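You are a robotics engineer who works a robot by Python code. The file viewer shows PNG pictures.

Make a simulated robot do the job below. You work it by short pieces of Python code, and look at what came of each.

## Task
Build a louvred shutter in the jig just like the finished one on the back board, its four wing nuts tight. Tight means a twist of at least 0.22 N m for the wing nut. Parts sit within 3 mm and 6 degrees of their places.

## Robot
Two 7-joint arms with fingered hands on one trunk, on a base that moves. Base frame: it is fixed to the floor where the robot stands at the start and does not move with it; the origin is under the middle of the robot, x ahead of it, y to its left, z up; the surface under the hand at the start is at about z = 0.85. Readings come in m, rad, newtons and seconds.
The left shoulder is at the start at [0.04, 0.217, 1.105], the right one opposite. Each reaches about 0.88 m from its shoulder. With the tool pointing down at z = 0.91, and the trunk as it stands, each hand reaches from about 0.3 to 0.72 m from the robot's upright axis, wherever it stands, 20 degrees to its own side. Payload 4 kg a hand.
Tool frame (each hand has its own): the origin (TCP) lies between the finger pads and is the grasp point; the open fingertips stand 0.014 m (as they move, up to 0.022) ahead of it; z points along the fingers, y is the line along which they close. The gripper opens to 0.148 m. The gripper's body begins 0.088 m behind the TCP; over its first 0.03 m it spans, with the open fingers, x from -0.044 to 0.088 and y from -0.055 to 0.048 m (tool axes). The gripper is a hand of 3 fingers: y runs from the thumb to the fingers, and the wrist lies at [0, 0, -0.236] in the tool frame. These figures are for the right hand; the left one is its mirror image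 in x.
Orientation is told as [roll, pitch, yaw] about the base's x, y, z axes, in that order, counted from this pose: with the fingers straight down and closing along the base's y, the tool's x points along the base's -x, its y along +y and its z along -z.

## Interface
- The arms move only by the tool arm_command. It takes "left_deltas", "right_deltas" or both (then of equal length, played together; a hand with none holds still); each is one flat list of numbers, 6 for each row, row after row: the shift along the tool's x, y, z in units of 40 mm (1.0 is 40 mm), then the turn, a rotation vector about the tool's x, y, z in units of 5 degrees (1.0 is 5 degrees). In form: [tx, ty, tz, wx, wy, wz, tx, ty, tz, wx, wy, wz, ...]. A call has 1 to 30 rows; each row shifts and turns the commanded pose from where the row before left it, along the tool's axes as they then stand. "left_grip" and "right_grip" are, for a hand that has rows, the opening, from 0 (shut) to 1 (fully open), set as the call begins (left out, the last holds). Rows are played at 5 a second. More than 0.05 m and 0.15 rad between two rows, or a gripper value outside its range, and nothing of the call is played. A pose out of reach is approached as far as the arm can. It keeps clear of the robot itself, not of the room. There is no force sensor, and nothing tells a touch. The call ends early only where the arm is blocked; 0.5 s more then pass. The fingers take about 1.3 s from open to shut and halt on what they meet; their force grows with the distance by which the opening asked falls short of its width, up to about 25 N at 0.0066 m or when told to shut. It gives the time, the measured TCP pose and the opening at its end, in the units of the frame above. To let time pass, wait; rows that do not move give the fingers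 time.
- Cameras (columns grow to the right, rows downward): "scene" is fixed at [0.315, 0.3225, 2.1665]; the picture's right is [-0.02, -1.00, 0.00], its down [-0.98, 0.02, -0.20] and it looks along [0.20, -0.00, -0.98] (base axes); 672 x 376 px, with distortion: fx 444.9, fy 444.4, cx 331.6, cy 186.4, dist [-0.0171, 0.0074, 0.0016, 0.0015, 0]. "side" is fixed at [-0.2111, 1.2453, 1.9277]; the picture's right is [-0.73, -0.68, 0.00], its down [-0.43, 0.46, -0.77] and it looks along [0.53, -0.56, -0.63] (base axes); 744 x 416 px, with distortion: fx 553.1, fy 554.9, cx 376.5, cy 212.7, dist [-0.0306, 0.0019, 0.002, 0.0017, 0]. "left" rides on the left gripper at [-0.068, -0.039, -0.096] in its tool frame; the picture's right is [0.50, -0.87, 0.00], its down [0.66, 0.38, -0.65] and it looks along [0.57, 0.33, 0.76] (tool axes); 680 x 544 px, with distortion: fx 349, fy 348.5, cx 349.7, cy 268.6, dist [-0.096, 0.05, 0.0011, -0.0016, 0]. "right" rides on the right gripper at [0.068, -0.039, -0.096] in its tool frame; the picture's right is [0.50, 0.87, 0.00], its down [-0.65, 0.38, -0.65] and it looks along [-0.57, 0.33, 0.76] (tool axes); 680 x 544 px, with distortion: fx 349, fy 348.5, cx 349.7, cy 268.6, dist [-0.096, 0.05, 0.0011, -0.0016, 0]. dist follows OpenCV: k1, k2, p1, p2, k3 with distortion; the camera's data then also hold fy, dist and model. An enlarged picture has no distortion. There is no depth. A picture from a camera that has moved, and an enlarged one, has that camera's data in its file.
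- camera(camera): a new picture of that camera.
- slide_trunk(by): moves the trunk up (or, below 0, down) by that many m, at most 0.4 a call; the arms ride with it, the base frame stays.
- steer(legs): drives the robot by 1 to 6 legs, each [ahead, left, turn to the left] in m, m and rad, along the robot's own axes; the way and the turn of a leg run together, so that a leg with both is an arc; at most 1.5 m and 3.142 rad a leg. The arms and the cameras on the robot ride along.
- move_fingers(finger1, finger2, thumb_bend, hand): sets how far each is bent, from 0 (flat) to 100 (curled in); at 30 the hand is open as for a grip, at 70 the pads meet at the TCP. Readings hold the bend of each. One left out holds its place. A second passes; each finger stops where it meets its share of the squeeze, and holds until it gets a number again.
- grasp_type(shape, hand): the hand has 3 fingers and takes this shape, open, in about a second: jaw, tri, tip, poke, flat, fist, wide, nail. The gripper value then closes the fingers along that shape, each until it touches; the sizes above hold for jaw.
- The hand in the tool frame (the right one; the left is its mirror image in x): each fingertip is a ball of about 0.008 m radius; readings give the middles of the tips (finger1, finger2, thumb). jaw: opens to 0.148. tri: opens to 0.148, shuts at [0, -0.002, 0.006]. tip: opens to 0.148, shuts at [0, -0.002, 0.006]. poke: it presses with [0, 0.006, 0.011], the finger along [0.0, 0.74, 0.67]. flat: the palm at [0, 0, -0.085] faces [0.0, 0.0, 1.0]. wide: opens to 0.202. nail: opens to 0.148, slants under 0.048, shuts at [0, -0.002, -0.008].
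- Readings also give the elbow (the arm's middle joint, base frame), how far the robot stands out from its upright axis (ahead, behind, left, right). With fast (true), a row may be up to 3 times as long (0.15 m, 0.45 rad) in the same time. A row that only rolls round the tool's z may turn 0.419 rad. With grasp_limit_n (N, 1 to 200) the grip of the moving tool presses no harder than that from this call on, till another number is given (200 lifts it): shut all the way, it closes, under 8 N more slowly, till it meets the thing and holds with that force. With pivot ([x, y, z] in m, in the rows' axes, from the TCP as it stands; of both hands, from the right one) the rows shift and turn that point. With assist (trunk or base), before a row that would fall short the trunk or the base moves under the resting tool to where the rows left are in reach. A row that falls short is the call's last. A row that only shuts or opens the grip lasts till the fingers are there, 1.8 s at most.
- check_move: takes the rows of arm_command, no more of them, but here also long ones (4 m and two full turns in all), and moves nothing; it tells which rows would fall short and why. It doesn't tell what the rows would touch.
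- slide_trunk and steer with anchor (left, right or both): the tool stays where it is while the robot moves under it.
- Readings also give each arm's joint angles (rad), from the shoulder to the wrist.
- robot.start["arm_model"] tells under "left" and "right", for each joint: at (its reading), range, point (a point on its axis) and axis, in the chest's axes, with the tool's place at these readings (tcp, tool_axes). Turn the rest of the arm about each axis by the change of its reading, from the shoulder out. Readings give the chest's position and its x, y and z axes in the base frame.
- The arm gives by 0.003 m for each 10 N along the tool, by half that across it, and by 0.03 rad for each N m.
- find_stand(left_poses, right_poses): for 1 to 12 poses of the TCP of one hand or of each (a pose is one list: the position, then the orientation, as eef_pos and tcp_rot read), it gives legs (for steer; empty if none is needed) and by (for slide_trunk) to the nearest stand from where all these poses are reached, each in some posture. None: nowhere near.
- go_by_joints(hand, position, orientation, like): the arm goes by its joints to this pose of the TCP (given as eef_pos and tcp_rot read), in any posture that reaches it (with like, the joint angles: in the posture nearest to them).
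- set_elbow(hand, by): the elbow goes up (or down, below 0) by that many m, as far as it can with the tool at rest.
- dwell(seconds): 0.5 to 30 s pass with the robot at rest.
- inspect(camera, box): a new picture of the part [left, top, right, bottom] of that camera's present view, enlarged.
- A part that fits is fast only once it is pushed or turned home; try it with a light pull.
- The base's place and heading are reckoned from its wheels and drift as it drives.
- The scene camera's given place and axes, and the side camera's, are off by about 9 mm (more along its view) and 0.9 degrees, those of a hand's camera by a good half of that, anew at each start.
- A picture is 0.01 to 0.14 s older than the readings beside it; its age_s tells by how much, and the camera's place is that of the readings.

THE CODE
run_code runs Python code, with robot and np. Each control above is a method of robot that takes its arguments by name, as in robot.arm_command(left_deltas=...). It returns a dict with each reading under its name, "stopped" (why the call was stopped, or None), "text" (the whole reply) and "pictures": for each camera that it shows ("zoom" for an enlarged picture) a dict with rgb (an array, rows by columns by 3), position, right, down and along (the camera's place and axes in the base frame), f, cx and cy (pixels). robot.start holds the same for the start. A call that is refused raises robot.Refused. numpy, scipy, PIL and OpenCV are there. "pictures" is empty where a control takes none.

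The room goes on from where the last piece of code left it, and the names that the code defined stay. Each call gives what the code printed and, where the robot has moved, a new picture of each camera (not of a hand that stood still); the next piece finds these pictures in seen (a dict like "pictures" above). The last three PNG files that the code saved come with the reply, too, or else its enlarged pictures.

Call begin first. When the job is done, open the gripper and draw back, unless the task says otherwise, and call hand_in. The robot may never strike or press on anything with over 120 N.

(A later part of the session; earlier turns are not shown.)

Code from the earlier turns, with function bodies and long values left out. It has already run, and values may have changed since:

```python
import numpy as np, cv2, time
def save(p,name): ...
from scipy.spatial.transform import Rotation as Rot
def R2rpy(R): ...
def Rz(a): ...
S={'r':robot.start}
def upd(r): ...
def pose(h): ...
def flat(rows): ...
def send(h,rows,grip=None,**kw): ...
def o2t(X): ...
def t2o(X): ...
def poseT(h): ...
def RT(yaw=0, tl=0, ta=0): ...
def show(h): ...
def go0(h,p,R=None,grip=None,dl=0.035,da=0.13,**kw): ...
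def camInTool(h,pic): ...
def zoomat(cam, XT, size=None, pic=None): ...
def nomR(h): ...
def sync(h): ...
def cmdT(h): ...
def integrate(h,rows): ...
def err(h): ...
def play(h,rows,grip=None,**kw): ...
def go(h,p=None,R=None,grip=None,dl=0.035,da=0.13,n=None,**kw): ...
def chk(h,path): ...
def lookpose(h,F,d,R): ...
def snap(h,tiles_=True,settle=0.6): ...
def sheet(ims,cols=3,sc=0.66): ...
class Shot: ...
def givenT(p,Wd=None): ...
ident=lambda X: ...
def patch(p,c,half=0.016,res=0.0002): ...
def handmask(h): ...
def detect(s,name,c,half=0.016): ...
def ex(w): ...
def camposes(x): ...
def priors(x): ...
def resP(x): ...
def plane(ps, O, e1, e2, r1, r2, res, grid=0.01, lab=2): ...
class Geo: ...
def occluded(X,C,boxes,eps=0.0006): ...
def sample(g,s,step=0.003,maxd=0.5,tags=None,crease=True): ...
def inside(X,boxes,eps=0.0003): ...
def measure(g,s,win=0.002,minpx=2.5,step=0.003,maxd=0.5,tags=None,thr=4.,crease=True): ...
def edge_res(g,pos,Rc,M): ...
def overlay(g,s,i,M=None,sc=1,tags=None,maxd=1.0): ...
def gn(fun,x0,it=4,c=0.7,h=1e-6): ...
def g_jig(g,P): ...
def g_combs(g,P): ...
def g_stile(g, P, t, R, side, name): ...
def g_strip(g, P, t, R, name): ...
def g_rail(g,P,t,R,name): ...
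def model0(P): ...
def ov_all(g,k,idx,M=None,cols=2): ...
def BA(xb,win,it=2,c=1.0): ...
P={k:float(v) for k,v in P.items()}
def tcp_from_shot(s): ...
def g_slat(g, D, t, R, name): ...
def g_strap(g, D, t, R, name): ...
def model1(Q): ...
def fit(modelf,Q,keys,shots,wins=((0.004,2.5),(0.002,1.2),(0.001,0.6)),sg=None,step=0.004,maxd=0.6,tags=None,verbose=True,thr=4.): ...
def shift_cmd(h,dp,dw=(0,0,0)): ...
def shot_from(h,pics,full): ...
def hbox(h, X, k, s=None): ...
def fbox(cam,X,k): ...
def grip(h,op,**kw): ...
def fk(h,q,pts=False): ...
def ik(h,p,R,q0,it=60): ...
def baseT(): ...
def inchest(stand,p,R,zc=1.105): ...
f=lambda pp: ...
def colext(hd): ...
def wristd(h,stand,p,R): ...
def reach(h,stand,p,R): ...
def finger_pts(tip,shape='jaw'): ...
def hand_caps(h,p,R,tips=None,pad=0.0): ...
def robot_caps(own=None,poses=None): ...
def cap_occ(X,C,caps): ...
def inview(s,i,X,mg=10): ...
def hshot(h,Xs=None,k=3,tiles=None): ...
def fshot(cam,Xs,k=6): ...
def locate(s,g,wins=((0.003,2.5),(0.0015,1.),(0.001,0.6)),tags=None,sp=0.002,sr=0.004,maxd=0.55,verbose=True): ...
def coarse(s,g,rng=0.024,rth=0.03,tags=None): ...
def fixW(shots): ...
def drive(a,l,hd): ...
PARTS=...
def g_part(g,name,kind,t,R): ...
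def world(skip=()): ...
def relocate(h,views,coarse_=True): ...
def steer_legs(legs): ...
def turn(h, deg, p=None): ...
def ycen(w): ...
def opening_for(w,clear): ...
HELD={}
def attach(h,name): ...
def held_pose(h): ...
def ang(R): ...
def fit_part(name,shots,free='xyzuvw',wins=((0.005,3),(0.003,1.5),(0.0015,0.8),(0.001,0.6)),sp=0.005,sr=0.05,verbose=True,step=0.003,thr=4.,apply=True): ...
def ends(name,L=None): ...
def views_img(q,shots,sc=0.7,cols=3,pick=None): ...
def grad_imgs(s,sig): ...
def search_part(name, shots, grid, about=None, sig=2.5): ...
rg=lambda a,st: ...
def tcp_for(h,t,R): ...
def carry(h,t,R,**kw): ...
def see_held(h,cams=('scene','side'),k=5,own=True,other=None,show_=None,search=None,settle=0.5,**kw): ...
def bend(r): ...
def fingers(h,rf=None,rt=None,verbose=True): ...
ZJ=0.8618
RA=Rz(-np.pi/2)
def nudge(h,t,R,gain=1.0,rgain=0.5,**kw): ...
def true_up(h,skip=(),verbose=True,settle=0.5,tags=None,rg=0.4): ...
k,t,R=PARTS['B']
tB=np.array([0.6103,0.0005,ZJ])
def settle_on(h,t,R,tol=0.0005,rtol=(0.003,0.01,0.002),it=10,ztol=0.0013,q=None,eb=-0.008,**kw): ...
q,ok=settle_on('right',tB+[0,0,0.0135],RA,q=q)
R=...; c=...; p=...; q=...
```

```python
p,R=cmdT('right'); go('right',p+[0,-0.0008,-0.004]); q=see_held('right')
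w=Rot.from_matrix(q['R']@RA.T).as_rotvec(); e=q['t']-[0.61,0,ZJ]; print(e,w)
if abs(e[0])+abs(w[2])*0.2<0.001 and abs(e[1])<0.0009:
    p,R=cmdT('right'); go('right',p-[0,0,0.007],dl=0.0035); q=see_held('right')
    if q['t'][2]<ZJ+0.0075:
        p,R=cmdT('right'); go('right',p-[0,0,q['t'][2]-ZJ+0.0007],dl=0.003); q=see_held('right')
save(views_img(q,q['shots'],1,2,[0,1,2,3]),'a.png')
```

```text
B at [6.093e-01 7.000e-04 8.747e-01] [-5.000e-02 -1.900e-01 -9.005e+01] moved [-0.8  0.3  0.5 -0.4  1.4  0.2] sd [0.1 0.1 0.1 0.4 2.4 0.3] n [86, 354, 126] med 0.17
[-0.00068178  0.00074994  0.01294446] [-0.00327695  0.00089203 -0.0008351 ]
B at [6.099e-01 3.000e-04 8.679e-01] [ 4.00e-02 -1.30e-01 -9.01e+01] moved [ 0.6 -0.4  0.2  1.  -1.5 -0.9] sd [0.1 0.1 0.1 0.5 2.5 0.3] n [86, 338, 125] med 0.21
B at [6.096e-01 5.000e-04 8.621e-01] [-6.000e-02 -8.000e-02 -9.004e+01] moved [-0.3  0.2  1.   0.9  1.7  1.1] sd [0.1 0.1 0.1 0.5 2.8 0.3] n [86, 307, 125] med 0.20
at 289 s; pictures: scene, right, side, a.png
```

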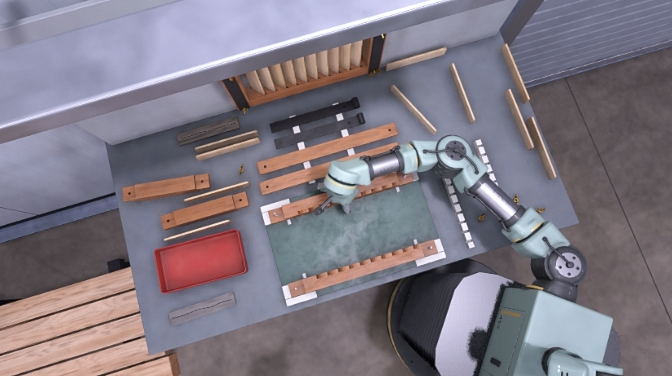

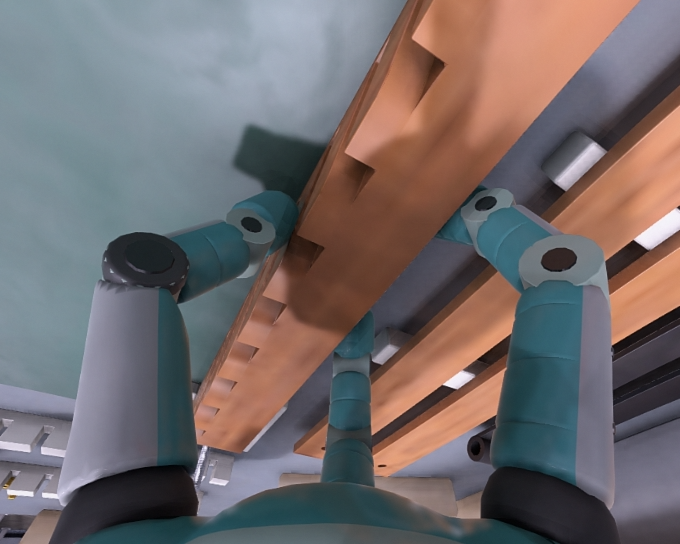

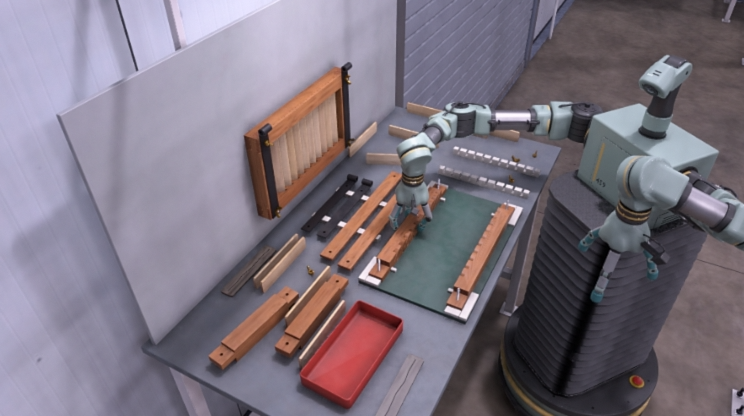

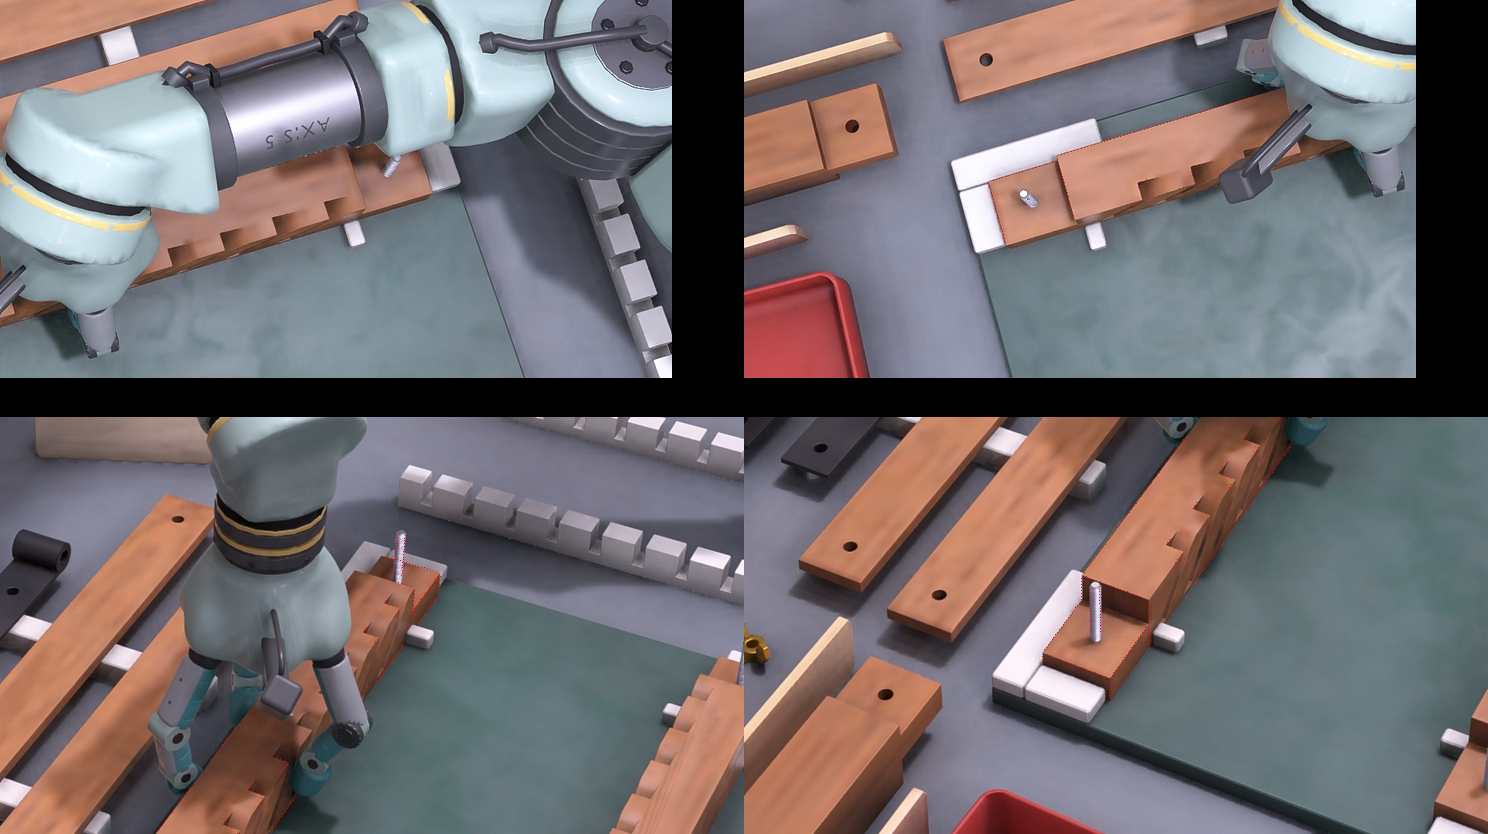

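```python
p,R=cmdT('right'); go('right',p+[0.0013,0,0]); q=see_held('right')
grip('right',0.10); del HELD['right']; go('right',p+[0,0,0.03],dl=0.01); go('right',[0.52,-0.05,1.0]); upd(robot.set_elbow(hand='right',by=0.04))
grip('right',0.148)
CL=[]
for F,d,R in [([0.59,-0.08,0.885],0.17,RT(330,0,0)),([0.41,-0.08,0.885],0.17,RT(150,0,0)),([0.41,-0.06,0.885],0.17,RT(150,15,0))]:
    pl=lookpose('right',F,d,R); pl[2]=max(pl[2],0.935); print(pl,chk('right',[(pl,R)])[:200])
show('right')
```

```text
B at [6.104e-01 6.000e-04 8.621e-01] [-5.000e-02 -7.000e-02 -9.003e+01] moved [-0.5  0.1 -0.   0.2 -0.2  0.1] sd [0.1 0.1 0.1 0.5 2.8 0.3] n [86, 305, 125] med 0.18
[ 0.55720855 -0.08022336  0.935     ] every row is in reach
right fingertips at the last pose, as now bent (base frame): [[0.447, 0.285, 0.927], [0.585, 0.251, 0.927], [0.487, 0.147, 0.927]]
[ 0.44279145 -0.07977664  0.935     ] every row is in reach
right fingertips at the last pose, as now bent (base frame): [[0.456, 0.139, 0.927], [0.318, 0.173, 0.926], [0.416, 0.277, 0.927]]
[ 0.4501124  -0.05977664  0.935     ] every row is in reach
right fingertips at the last pose, as now bent (base frame): [[0.455, 0.16, 0.916], [0.321, 0.195, 0.948], [0.415, 0.297, 0.916]]
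right [ 0.5218 -0.0485  0.9973] [  0.74   0.4  -90.12] q [1.904, 0.614, -1.604, 1.632, -2.032, 2.112, -1.922] op 0.148
at 296 s; pictures: scene, right, side, 1136_zoom.png, 1137_zoom.png, 1138_zoom.png
```

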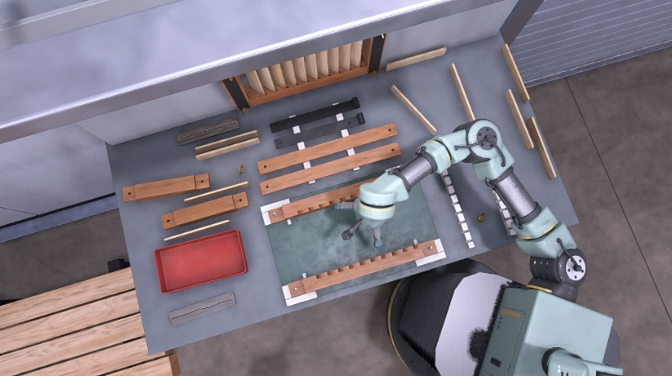

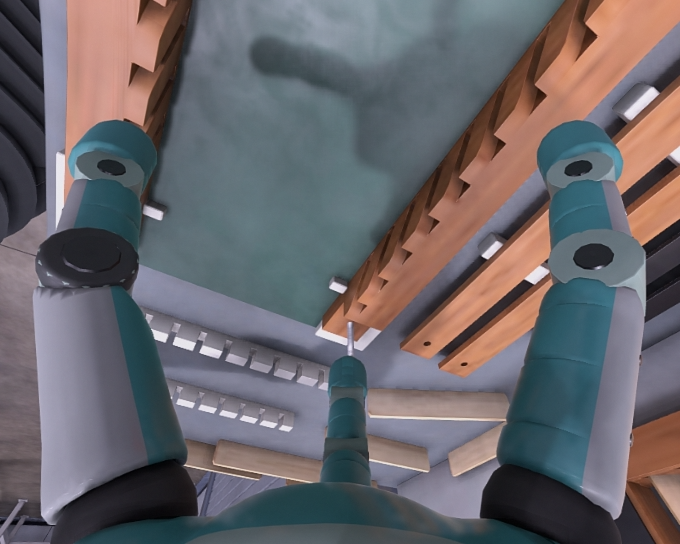

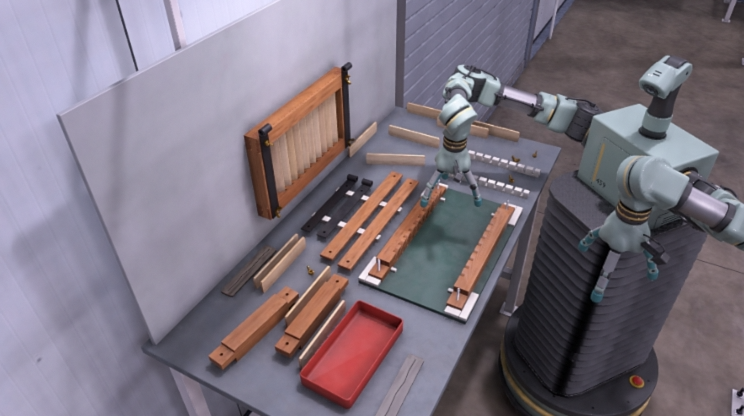

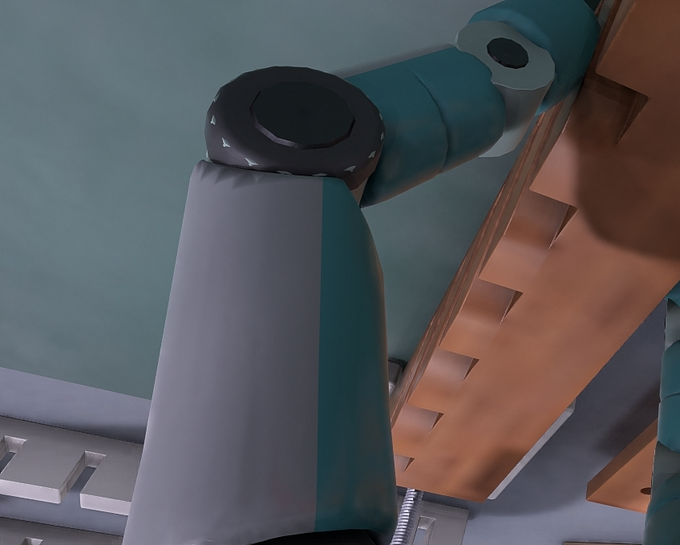

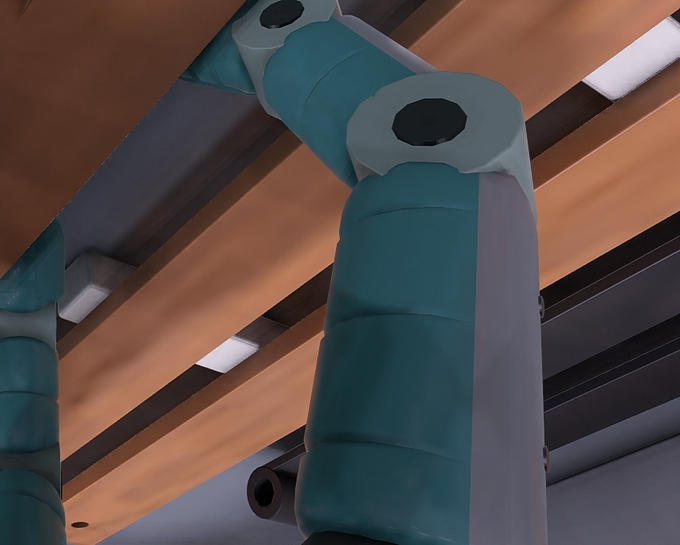

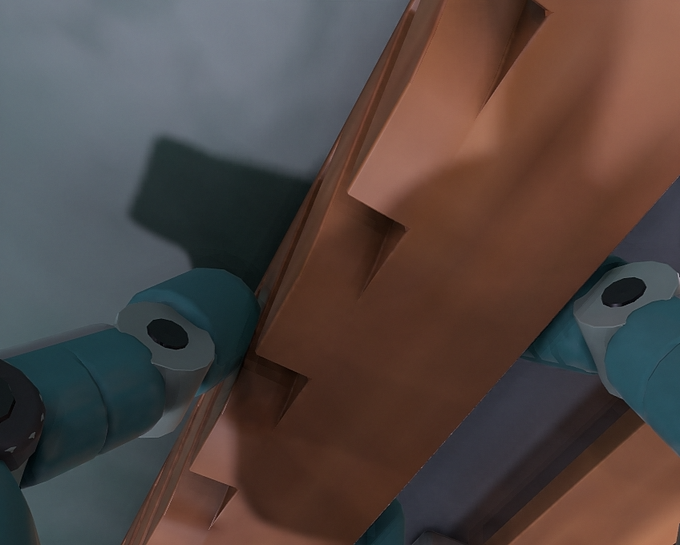

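```python
turn('right',-120,[0.49,-0.06,0.97]); go('right',[0.47,-0.06,0.945],RT(150)); upd(robot.dwell(seconds=0.5))
s=hshot('right',[[0.41,-0.06,0.882],[0.41,-0.03,0.882],[0.41,-0.09,0.882]],5,tiles=True); locate(s,world(),sp=0.0012,sr=0.002)
shots=[fshot(c,ends('A')+ends('B'),5) for c in('scene','side')]
for n in'AB': q=fit_part(n,shots+[s],'xywz',sr=0.01)
k,t,R=PARTS['A']
im=plane(s.all(),t+R[:,1]*0.02,R[:,0],[0,0,1],(0.0,0.12),(-0.004,0.044),0.0001,grid=0.004,lab=2); 
im2=plane(s.all(),t+[0,0,0.036],R[:,0],R[:,1],(0.0,0.12),(0.0,0.026),0.0001,grid=0.004,lab=2)
save(sheet([im,im2],1,1),'a.png'); save(s.pics[5],'b.png')
```

```text
locate right n 167 med 0.19 inl 0.83 shift [0.6 0.8 0.  0.2 1.8 0.2] sd [0.3 0.3 0.3 0.9 1.5 1.1]
A at [3.901e-01 6.000e-04 8.621e-01] [-4.400e-01 -3.000e-02 -9.003e+01] moved [ 0.  -0.   0.   0.   0.   0.1] sd [0.  0.  0.2 0. ] n [258, 151, 149] med 0.20
B at [6.103e-01 7.000e-04 8.620e-01] [-5.000e-02 -7.000e-02 -9.002e+01] moved [-0.   0.  -0.1  0.   0.   0.2] sd [0.1 0.1 0.3 0.1] n [206, 420, 0] med 0.13
at 301 s; pictures: scene, right, side, a.png, b.png
```

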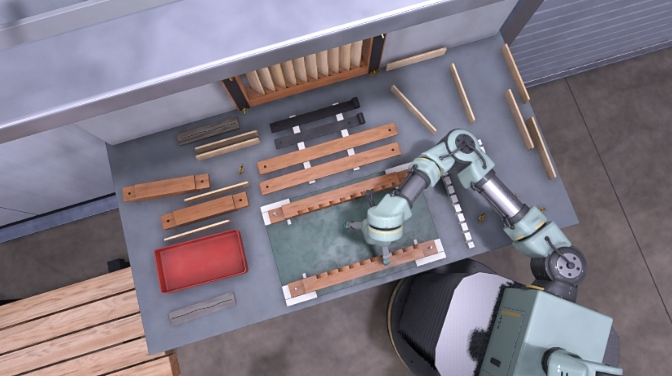

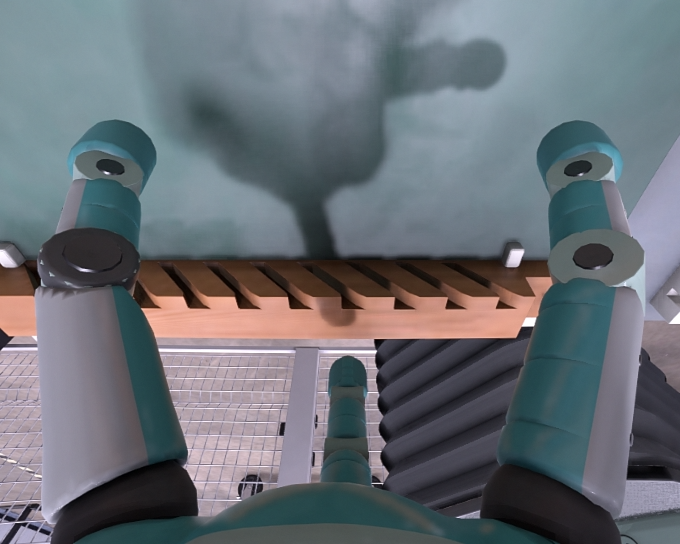

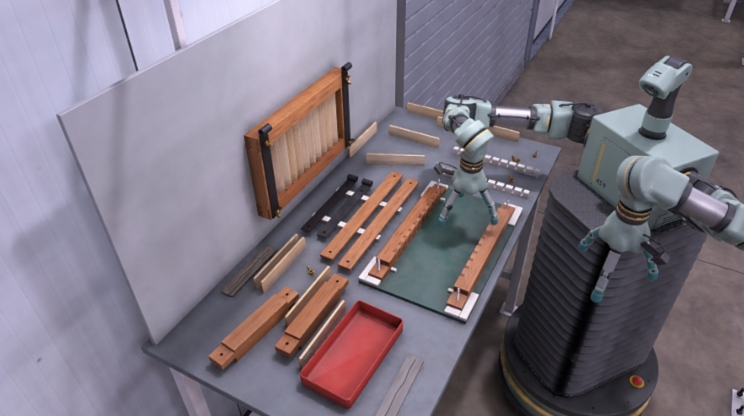

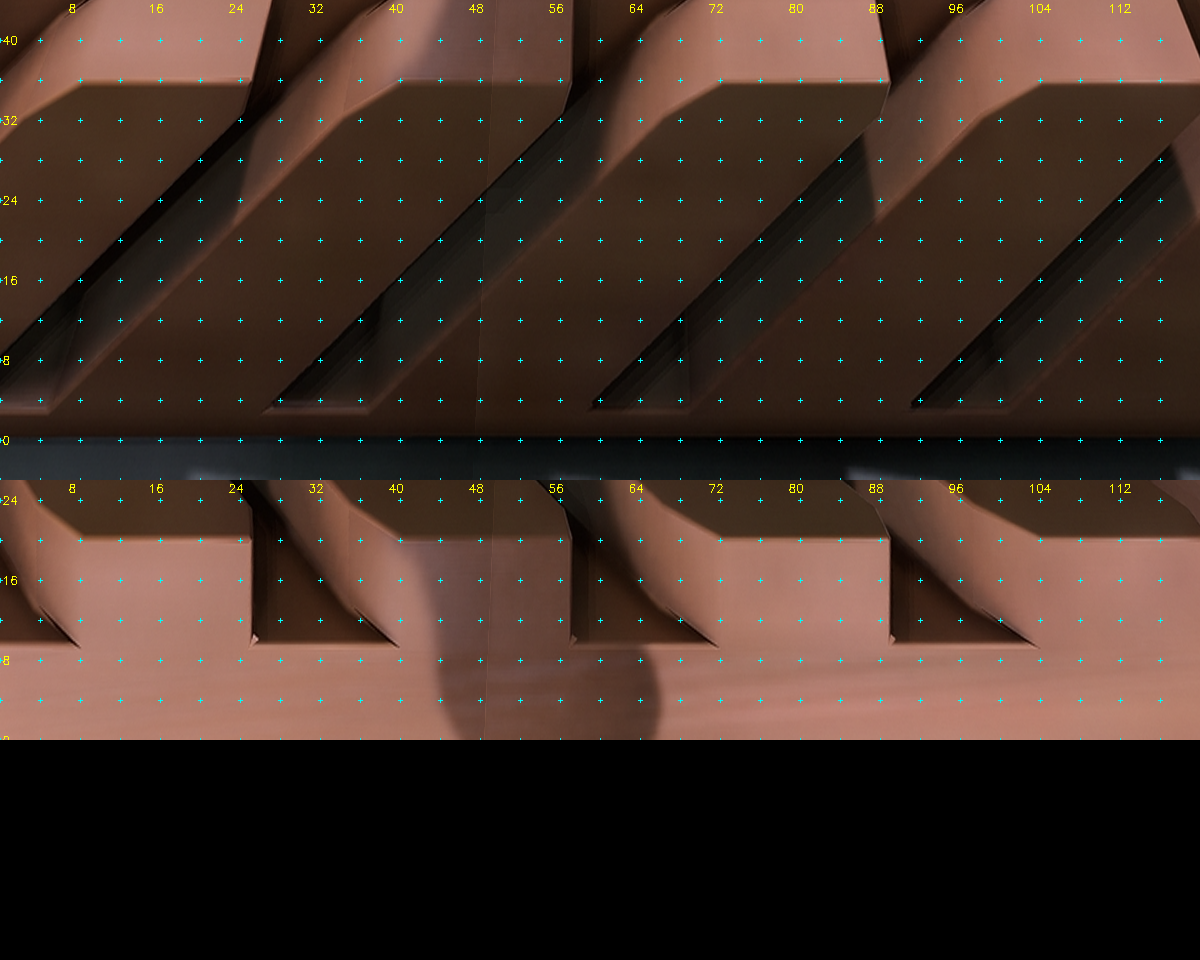

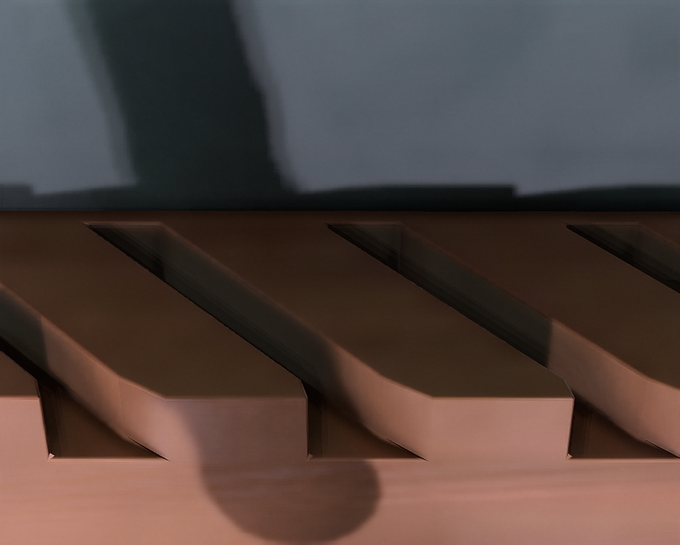

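```python
for n in'AB':
    k,t,R=PARTS[n]; PARTS[n]=(k,np.r_[t[:2],0.862],Rz(np.radians(ang(R)[2])))
P.update(Sh=0.0358,Sd=0.0105)
def yaw_of(h): return np.degrees(R2rpy(cmdT(h)[1])[2])
def slat_grasp(name,yaw_near,off=0.0,yc=0.002,zg=0.0115):
    k,t,R=PARTS[name]; y=np.degrees(np.arctan2(R[1,0],R[0,0])); y+=180*np.round((yaw_near-y)/180); Rg=RT(y)
    return t+[0,0,zg+0.006]-Rg[:,1]*yc+Rg[:,0]*off,Rg
def refit(name,extra=(),free='xyw',cams=('scene','side'),**kw):
    return fit_part(name,[fshot(c,ends(name),5) for c in cams]+list(extra),free,**kw)
name='t2'; refit(name); pg,Rg=slat_grasp(name,180)
go('right',[0.5,-0.12,1.0]); fingers('right',0.033,0.0125)
print(chk('right',[(pg+[0,0,0.1],Rg),(pg,Rg)]))
go('right',pg+[0,0,0.1],Rg); go('right',pg+[0,0,0.04],Rg); s=true_up('right'); go('right',pg+[0,0,0.025],Rg,dl=0.01); s=true_up('right'); show('right')
g=world(); save(sheet([overlay(g,s,i) for i in(0,1,4)]+[fshot('side',[pg],6).pics[0]['rgb']],2,1),'a.png')
```

```text
t2 at [ 0.813  -0.4555  0.8698] [ 0.    0.   -0.26] moved [-0.4  0.1  0.   0.   0.   0.7] sd [0.1 0.1 0.9] n [213, 213] med 0.16
tips [[35.2, 20.7, 9.7], [-33.1, 19.9, 8.4], [0.0, -15.4, 6.1]] [52.0, 52.0, 67.0]
every row is in reach
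right fingertips at the last pose, as now bent (base frame): [[0.897, -0.068, 0.877], [0.83, -0.087, 0.877], [0.853, -0.044, 0.879]]
true-cmd [ 0.3  1.1  0.5 -0.8 -3.7 -5.4] n 708 med 0.19 inl 0.94
true-cmd [ 0.5 -0.8 -0.9 -1.4 -1.7  2.7] n 682 med 0.21 inl 0.90
right [ 0.8138 -0.4545  0.9107] [1.1000e-01 0.0000e+00 1.7987e+02] q [1.963, 1.475, -1.85, 1.285, -2.274, 2.077, -1.557] op 0.0282
at 311 s; pictures: scene, right, side, a.png
```

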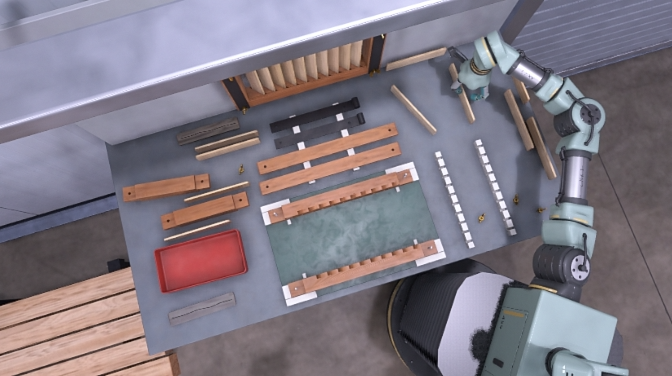

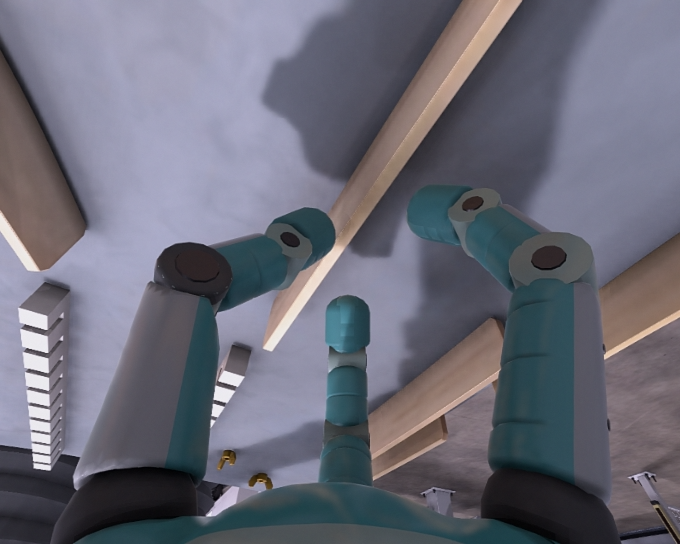

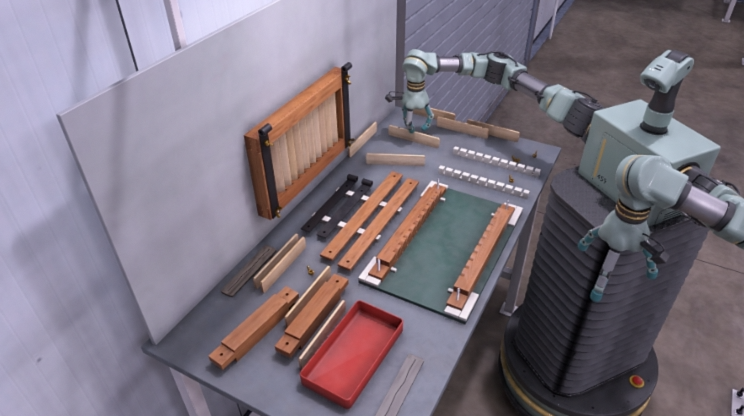

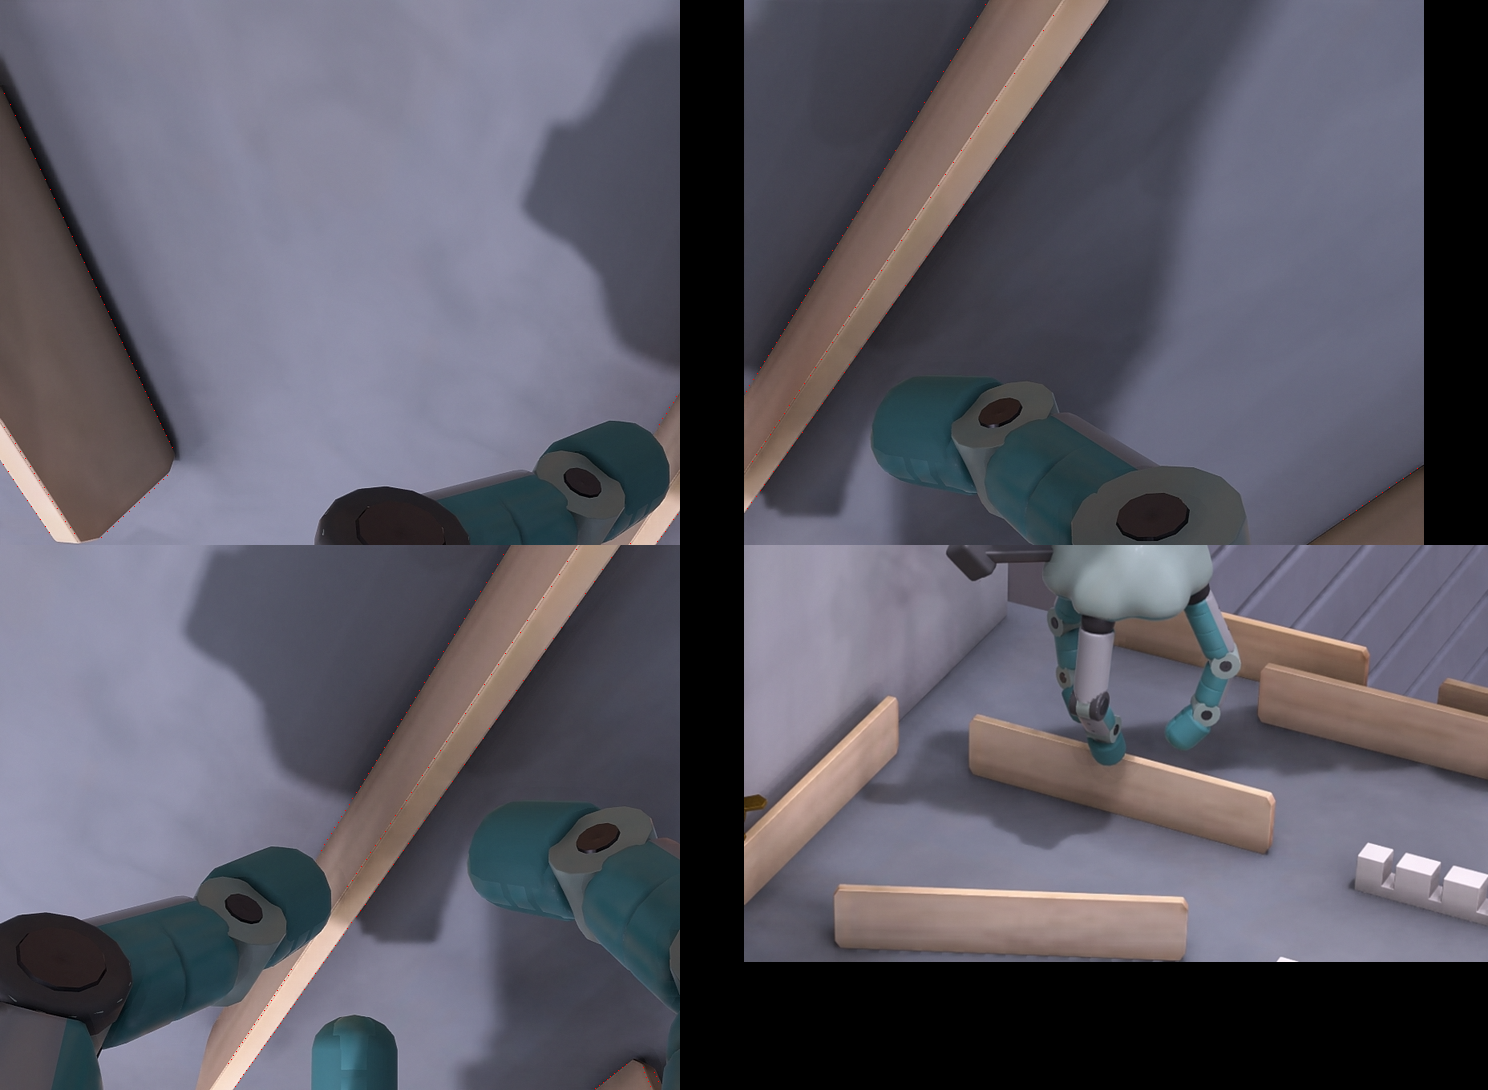

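```python
print(S['r']['right_fingertips'],S['r']['right_bend'])
fingers('right',0.033,0.0125); upd(robot.dwell(seconds=0.5)); print(S['r']['right_fingertips'],S['r']['right_bend'])
```

```text
[[0.0304, 0.0174, 0.0055], [-0.0289, 0.0172, 0.0057], [-0.0002, -0.0141, 0.0065]] [56.0, 56.0, 67.0]
tips [[30.4, 17.4, 5.5], [-28.9, 17.2, 5.7], [-0.2, -14.1, 6.5]] [56.0, 56.0, 67.0]
[[0.0304, 0.0174, 0.0055], [-0.0289, 0.0172, 0.0057], [-0.0002, -0.0141, 0.0065]] [56.0, 56.0, 67.0]
at 312 s; pictures: scene, side
```

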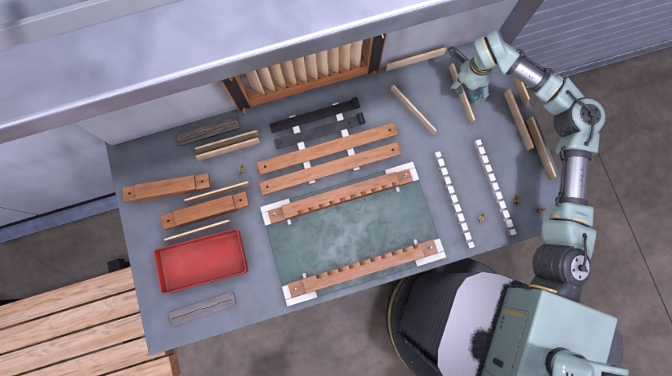

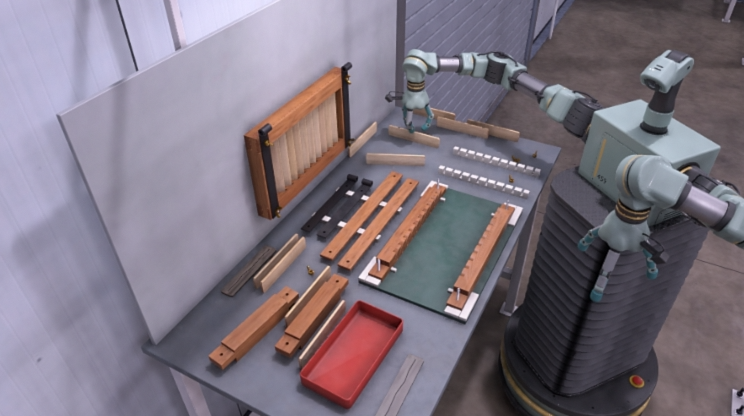

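```python
go('right',pg,Rg,dl=0.006); upd(robot.dwell(seconds=0.5)); s0=hshot('right')
fingers('right',0.0225,0.004); upd(robot.dwell(seconds=0.7)); print(S['r']['right_fingertips'])
attach('right',name); p,R=cmdT('right'); go('right',p+[0,0,0.012],dl=0.004); go('right',p+[0,0,0.05],dl=0.012)
q=see_held('right',sr=0.1); print(S['r']['right_fingertips'],np.round(HELD['right'][1]*1000,1),ang(HELD['right'][2]))
save(views_img(q,q['shots'],1,2,[0,2,5,8]),'a.png')
```

```text
tips [[18.5, 11.9, 5.9], [-18.0, 11.3, 5.9], [0.1, -6.0, 5.7]] [63.0, 63.0, 70.0]
[[0.0185, 0.0119, 0.0059], [-0.018, 0.0113, 0.0059], [0.0001, -0.006, 0.0057]]
t2 at [ 0.8132 -0.4575  0.9196] [-2.13 -0.87 -0.35] moved [  0.2  -2.1  -0.2 -37.2 -14.9  -1.9] sd [0.1 0.1 0.1 1.2 1.7 0.8] n [105, 170, 129] med 0.15
[[0.0184, 0.0104, 0.0049], [-0.018, 0.0113, 0.0059], [0.0001, -0.006, 0.0057]] [ 0.2  4.1 17.7] [1.7787e+02 8.7000e-01 9.0000e-02]
at 319 s; pictures: scene, right, side, a.png
```

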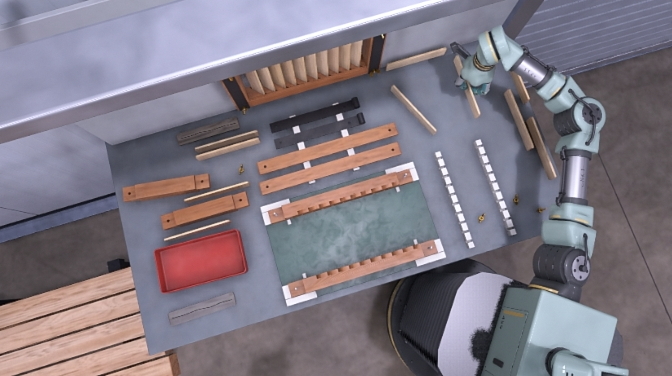

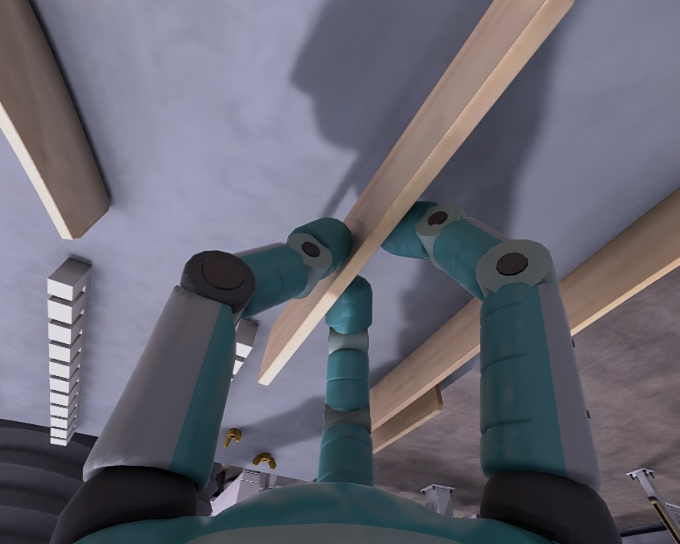

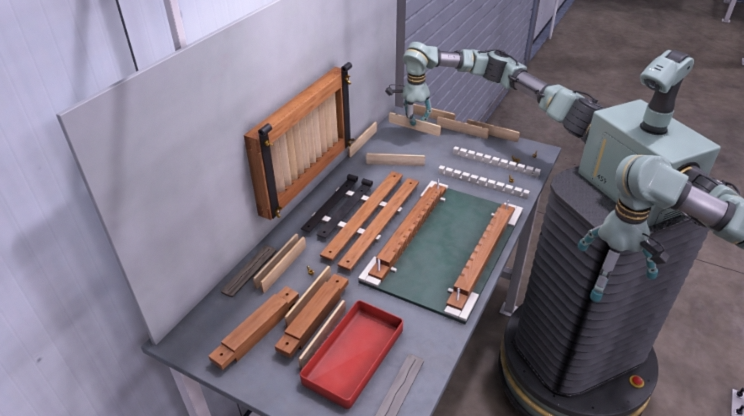

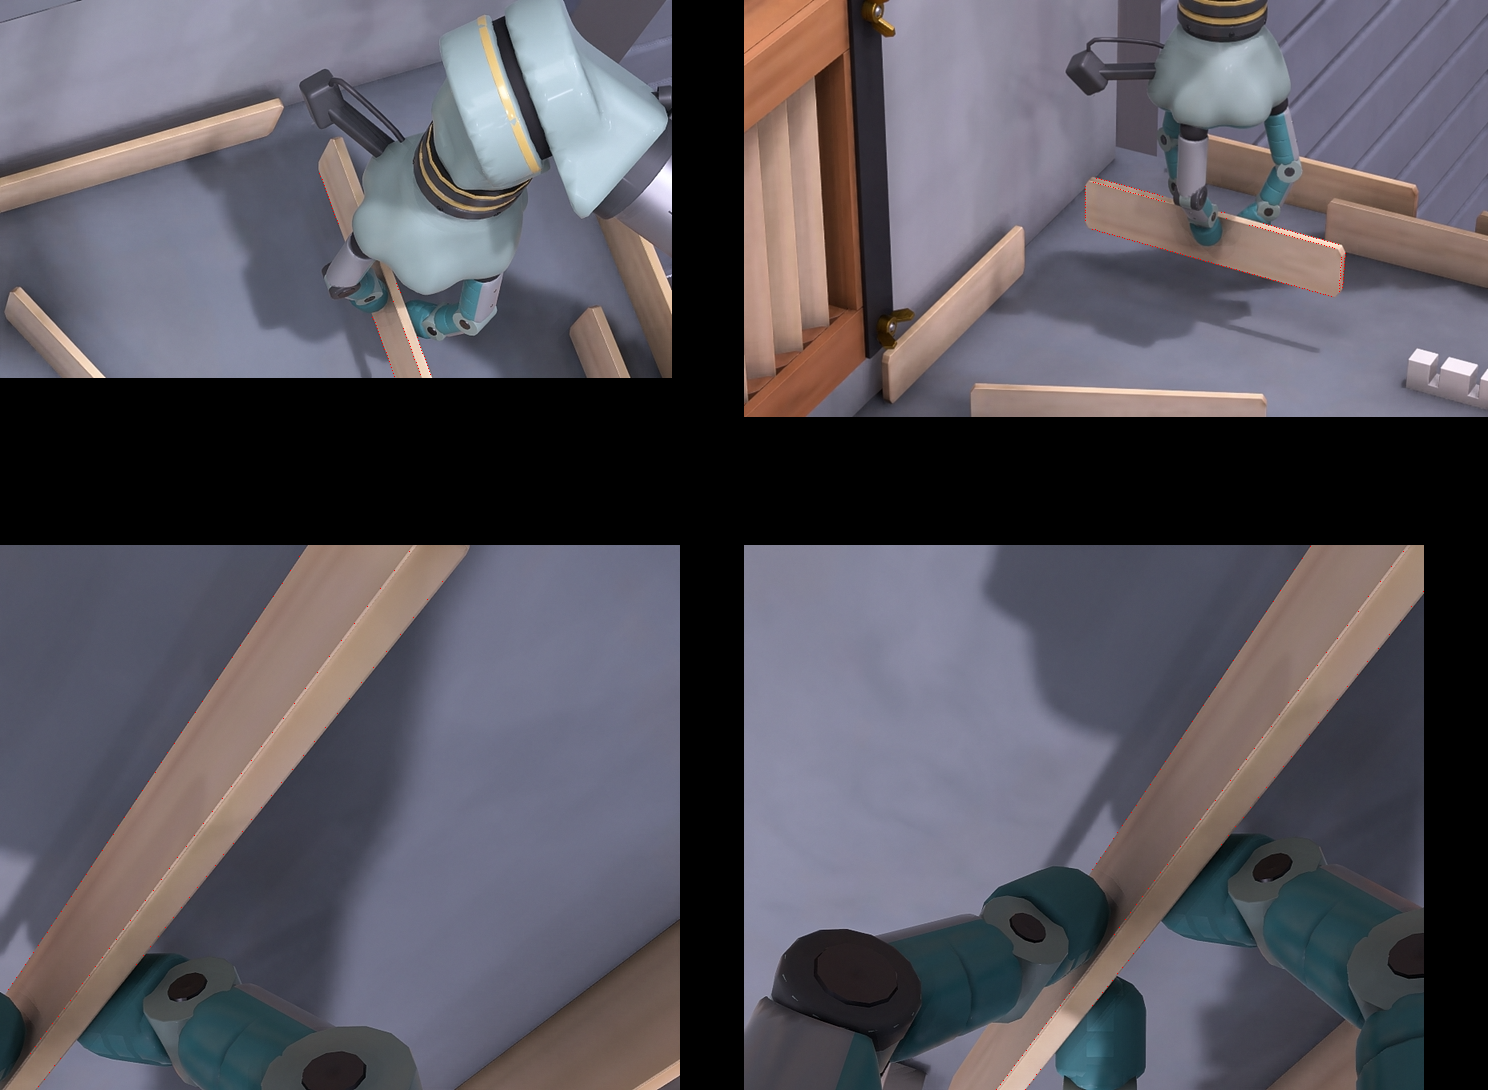

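```python
DU=np.array([0,-1,1])/np.sqrt(2); NU=np.array([0,1,1])/np.sqrt(2)
def slot(i):
    tA_,tB_=PARTS['A'][1],PARTS['B'][1]; m=(tA_+tB_)/2; yaw=np.arctan2(tB_[1]-tA_[1],tB_[0]-tA_[0])
    return np.array([m[0],m[1]+0.144-0.032*i-0.00024*0,0.862+0.0193]),Rz(yaw)@ex([np.pi/4,0,0])
def slot_goal(h,i):
    t,R=slot(i); best=None
    for Sy in(np.eye(3),np.diag([-1.,-1,1]),np.diag([1.,-1,-1]),np.diag([-1.,1,-1])):
        p,Rt=tcp_for(h,t,R@Sy); d=np.linalg.norm(Rot.from_matrix(Rt@RT(180,0,45).T).as_rotvec())
        if best is None or d<best[0]: best=(d,R@Sy)
    return t,best[1]
def slat_err(name,i):
    t,R=slot(i); k,tp,Rp=PARTS[name]; x=Rp[:,0]*np.sign(Rp[0,0]); z=Rp[:,2]*np.sign(Rp[:,2]@DU); out=[]
    for s_ in(-1,1):
        b=tp+x*s_*0.095-z*0.02-(t+R[:,0]*s_*0.095-DU*0.02); out+=[b@NU,b@DU]
    return dict(a=round((tp-t)[0]*1000,1),n=np.round(np.array(out[::2])*1000,1).tolist(),s=np.round(np.array(out[1::2])*1000,1).tolist(),tilt=round(np.degrees(np.arcsin(z@NU)),1))
i=0; t,R=slot_goal('right',i); ph,Rh=tcp_for('right',t+DU*0.055+[0,0,0.04],R); print(ph)
p,R_=cmdT('right'); print(chk('right',[(p+[0,0,0.05],R_),(ph+[0,0,0.03],Rh),tcp_for('right',t,R)]))
go('right',p+[-0.02,0,0.05]); go('right',ph+[0,0,0.03],Rh); carry('right',t+DU*0.06+[0,0,0.005],R,dl=0.015)
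q=see_held('right',sr=0.05); print(slat_err(name,i)); show('right')
save(views_img(q,q['shots'],1,2,[0,1,2,3,6,8]),'a.png')
```

```text
[0.50025117 0.0955526  0.97517276]
every row is in reach
right fingertips at the last pose, as now bent (base frame): [[0.409, 0.418, 0.884], [0.374, 0.409, 0.884], [0.388, 0.425, 0.896]]
t2 at [0.5037 0.1012 0.9307] [44.64 -0.   -0.3 ] moved [ 3.5 -1.   2.  -6.3 -0.  -5.6] sd [0.1 0.  0.  1.2 0.9 0.5] n [161, 123, 127] med 0.19
{'a': np.float64(3.5), 'n': [4.5, 3.7], 's': [65.2, 66.0], 'tilt': np.float64(0.4)}
right [0.5022 0.092  0.944 ] [ -47.38   -0.46 -179.5 ] q [1.443, 0.71, -1.395, 1.888, -2.381, 1.134, 0.307] op 0.0097
at 327 s; pictures: scene, right, side, a.png
```

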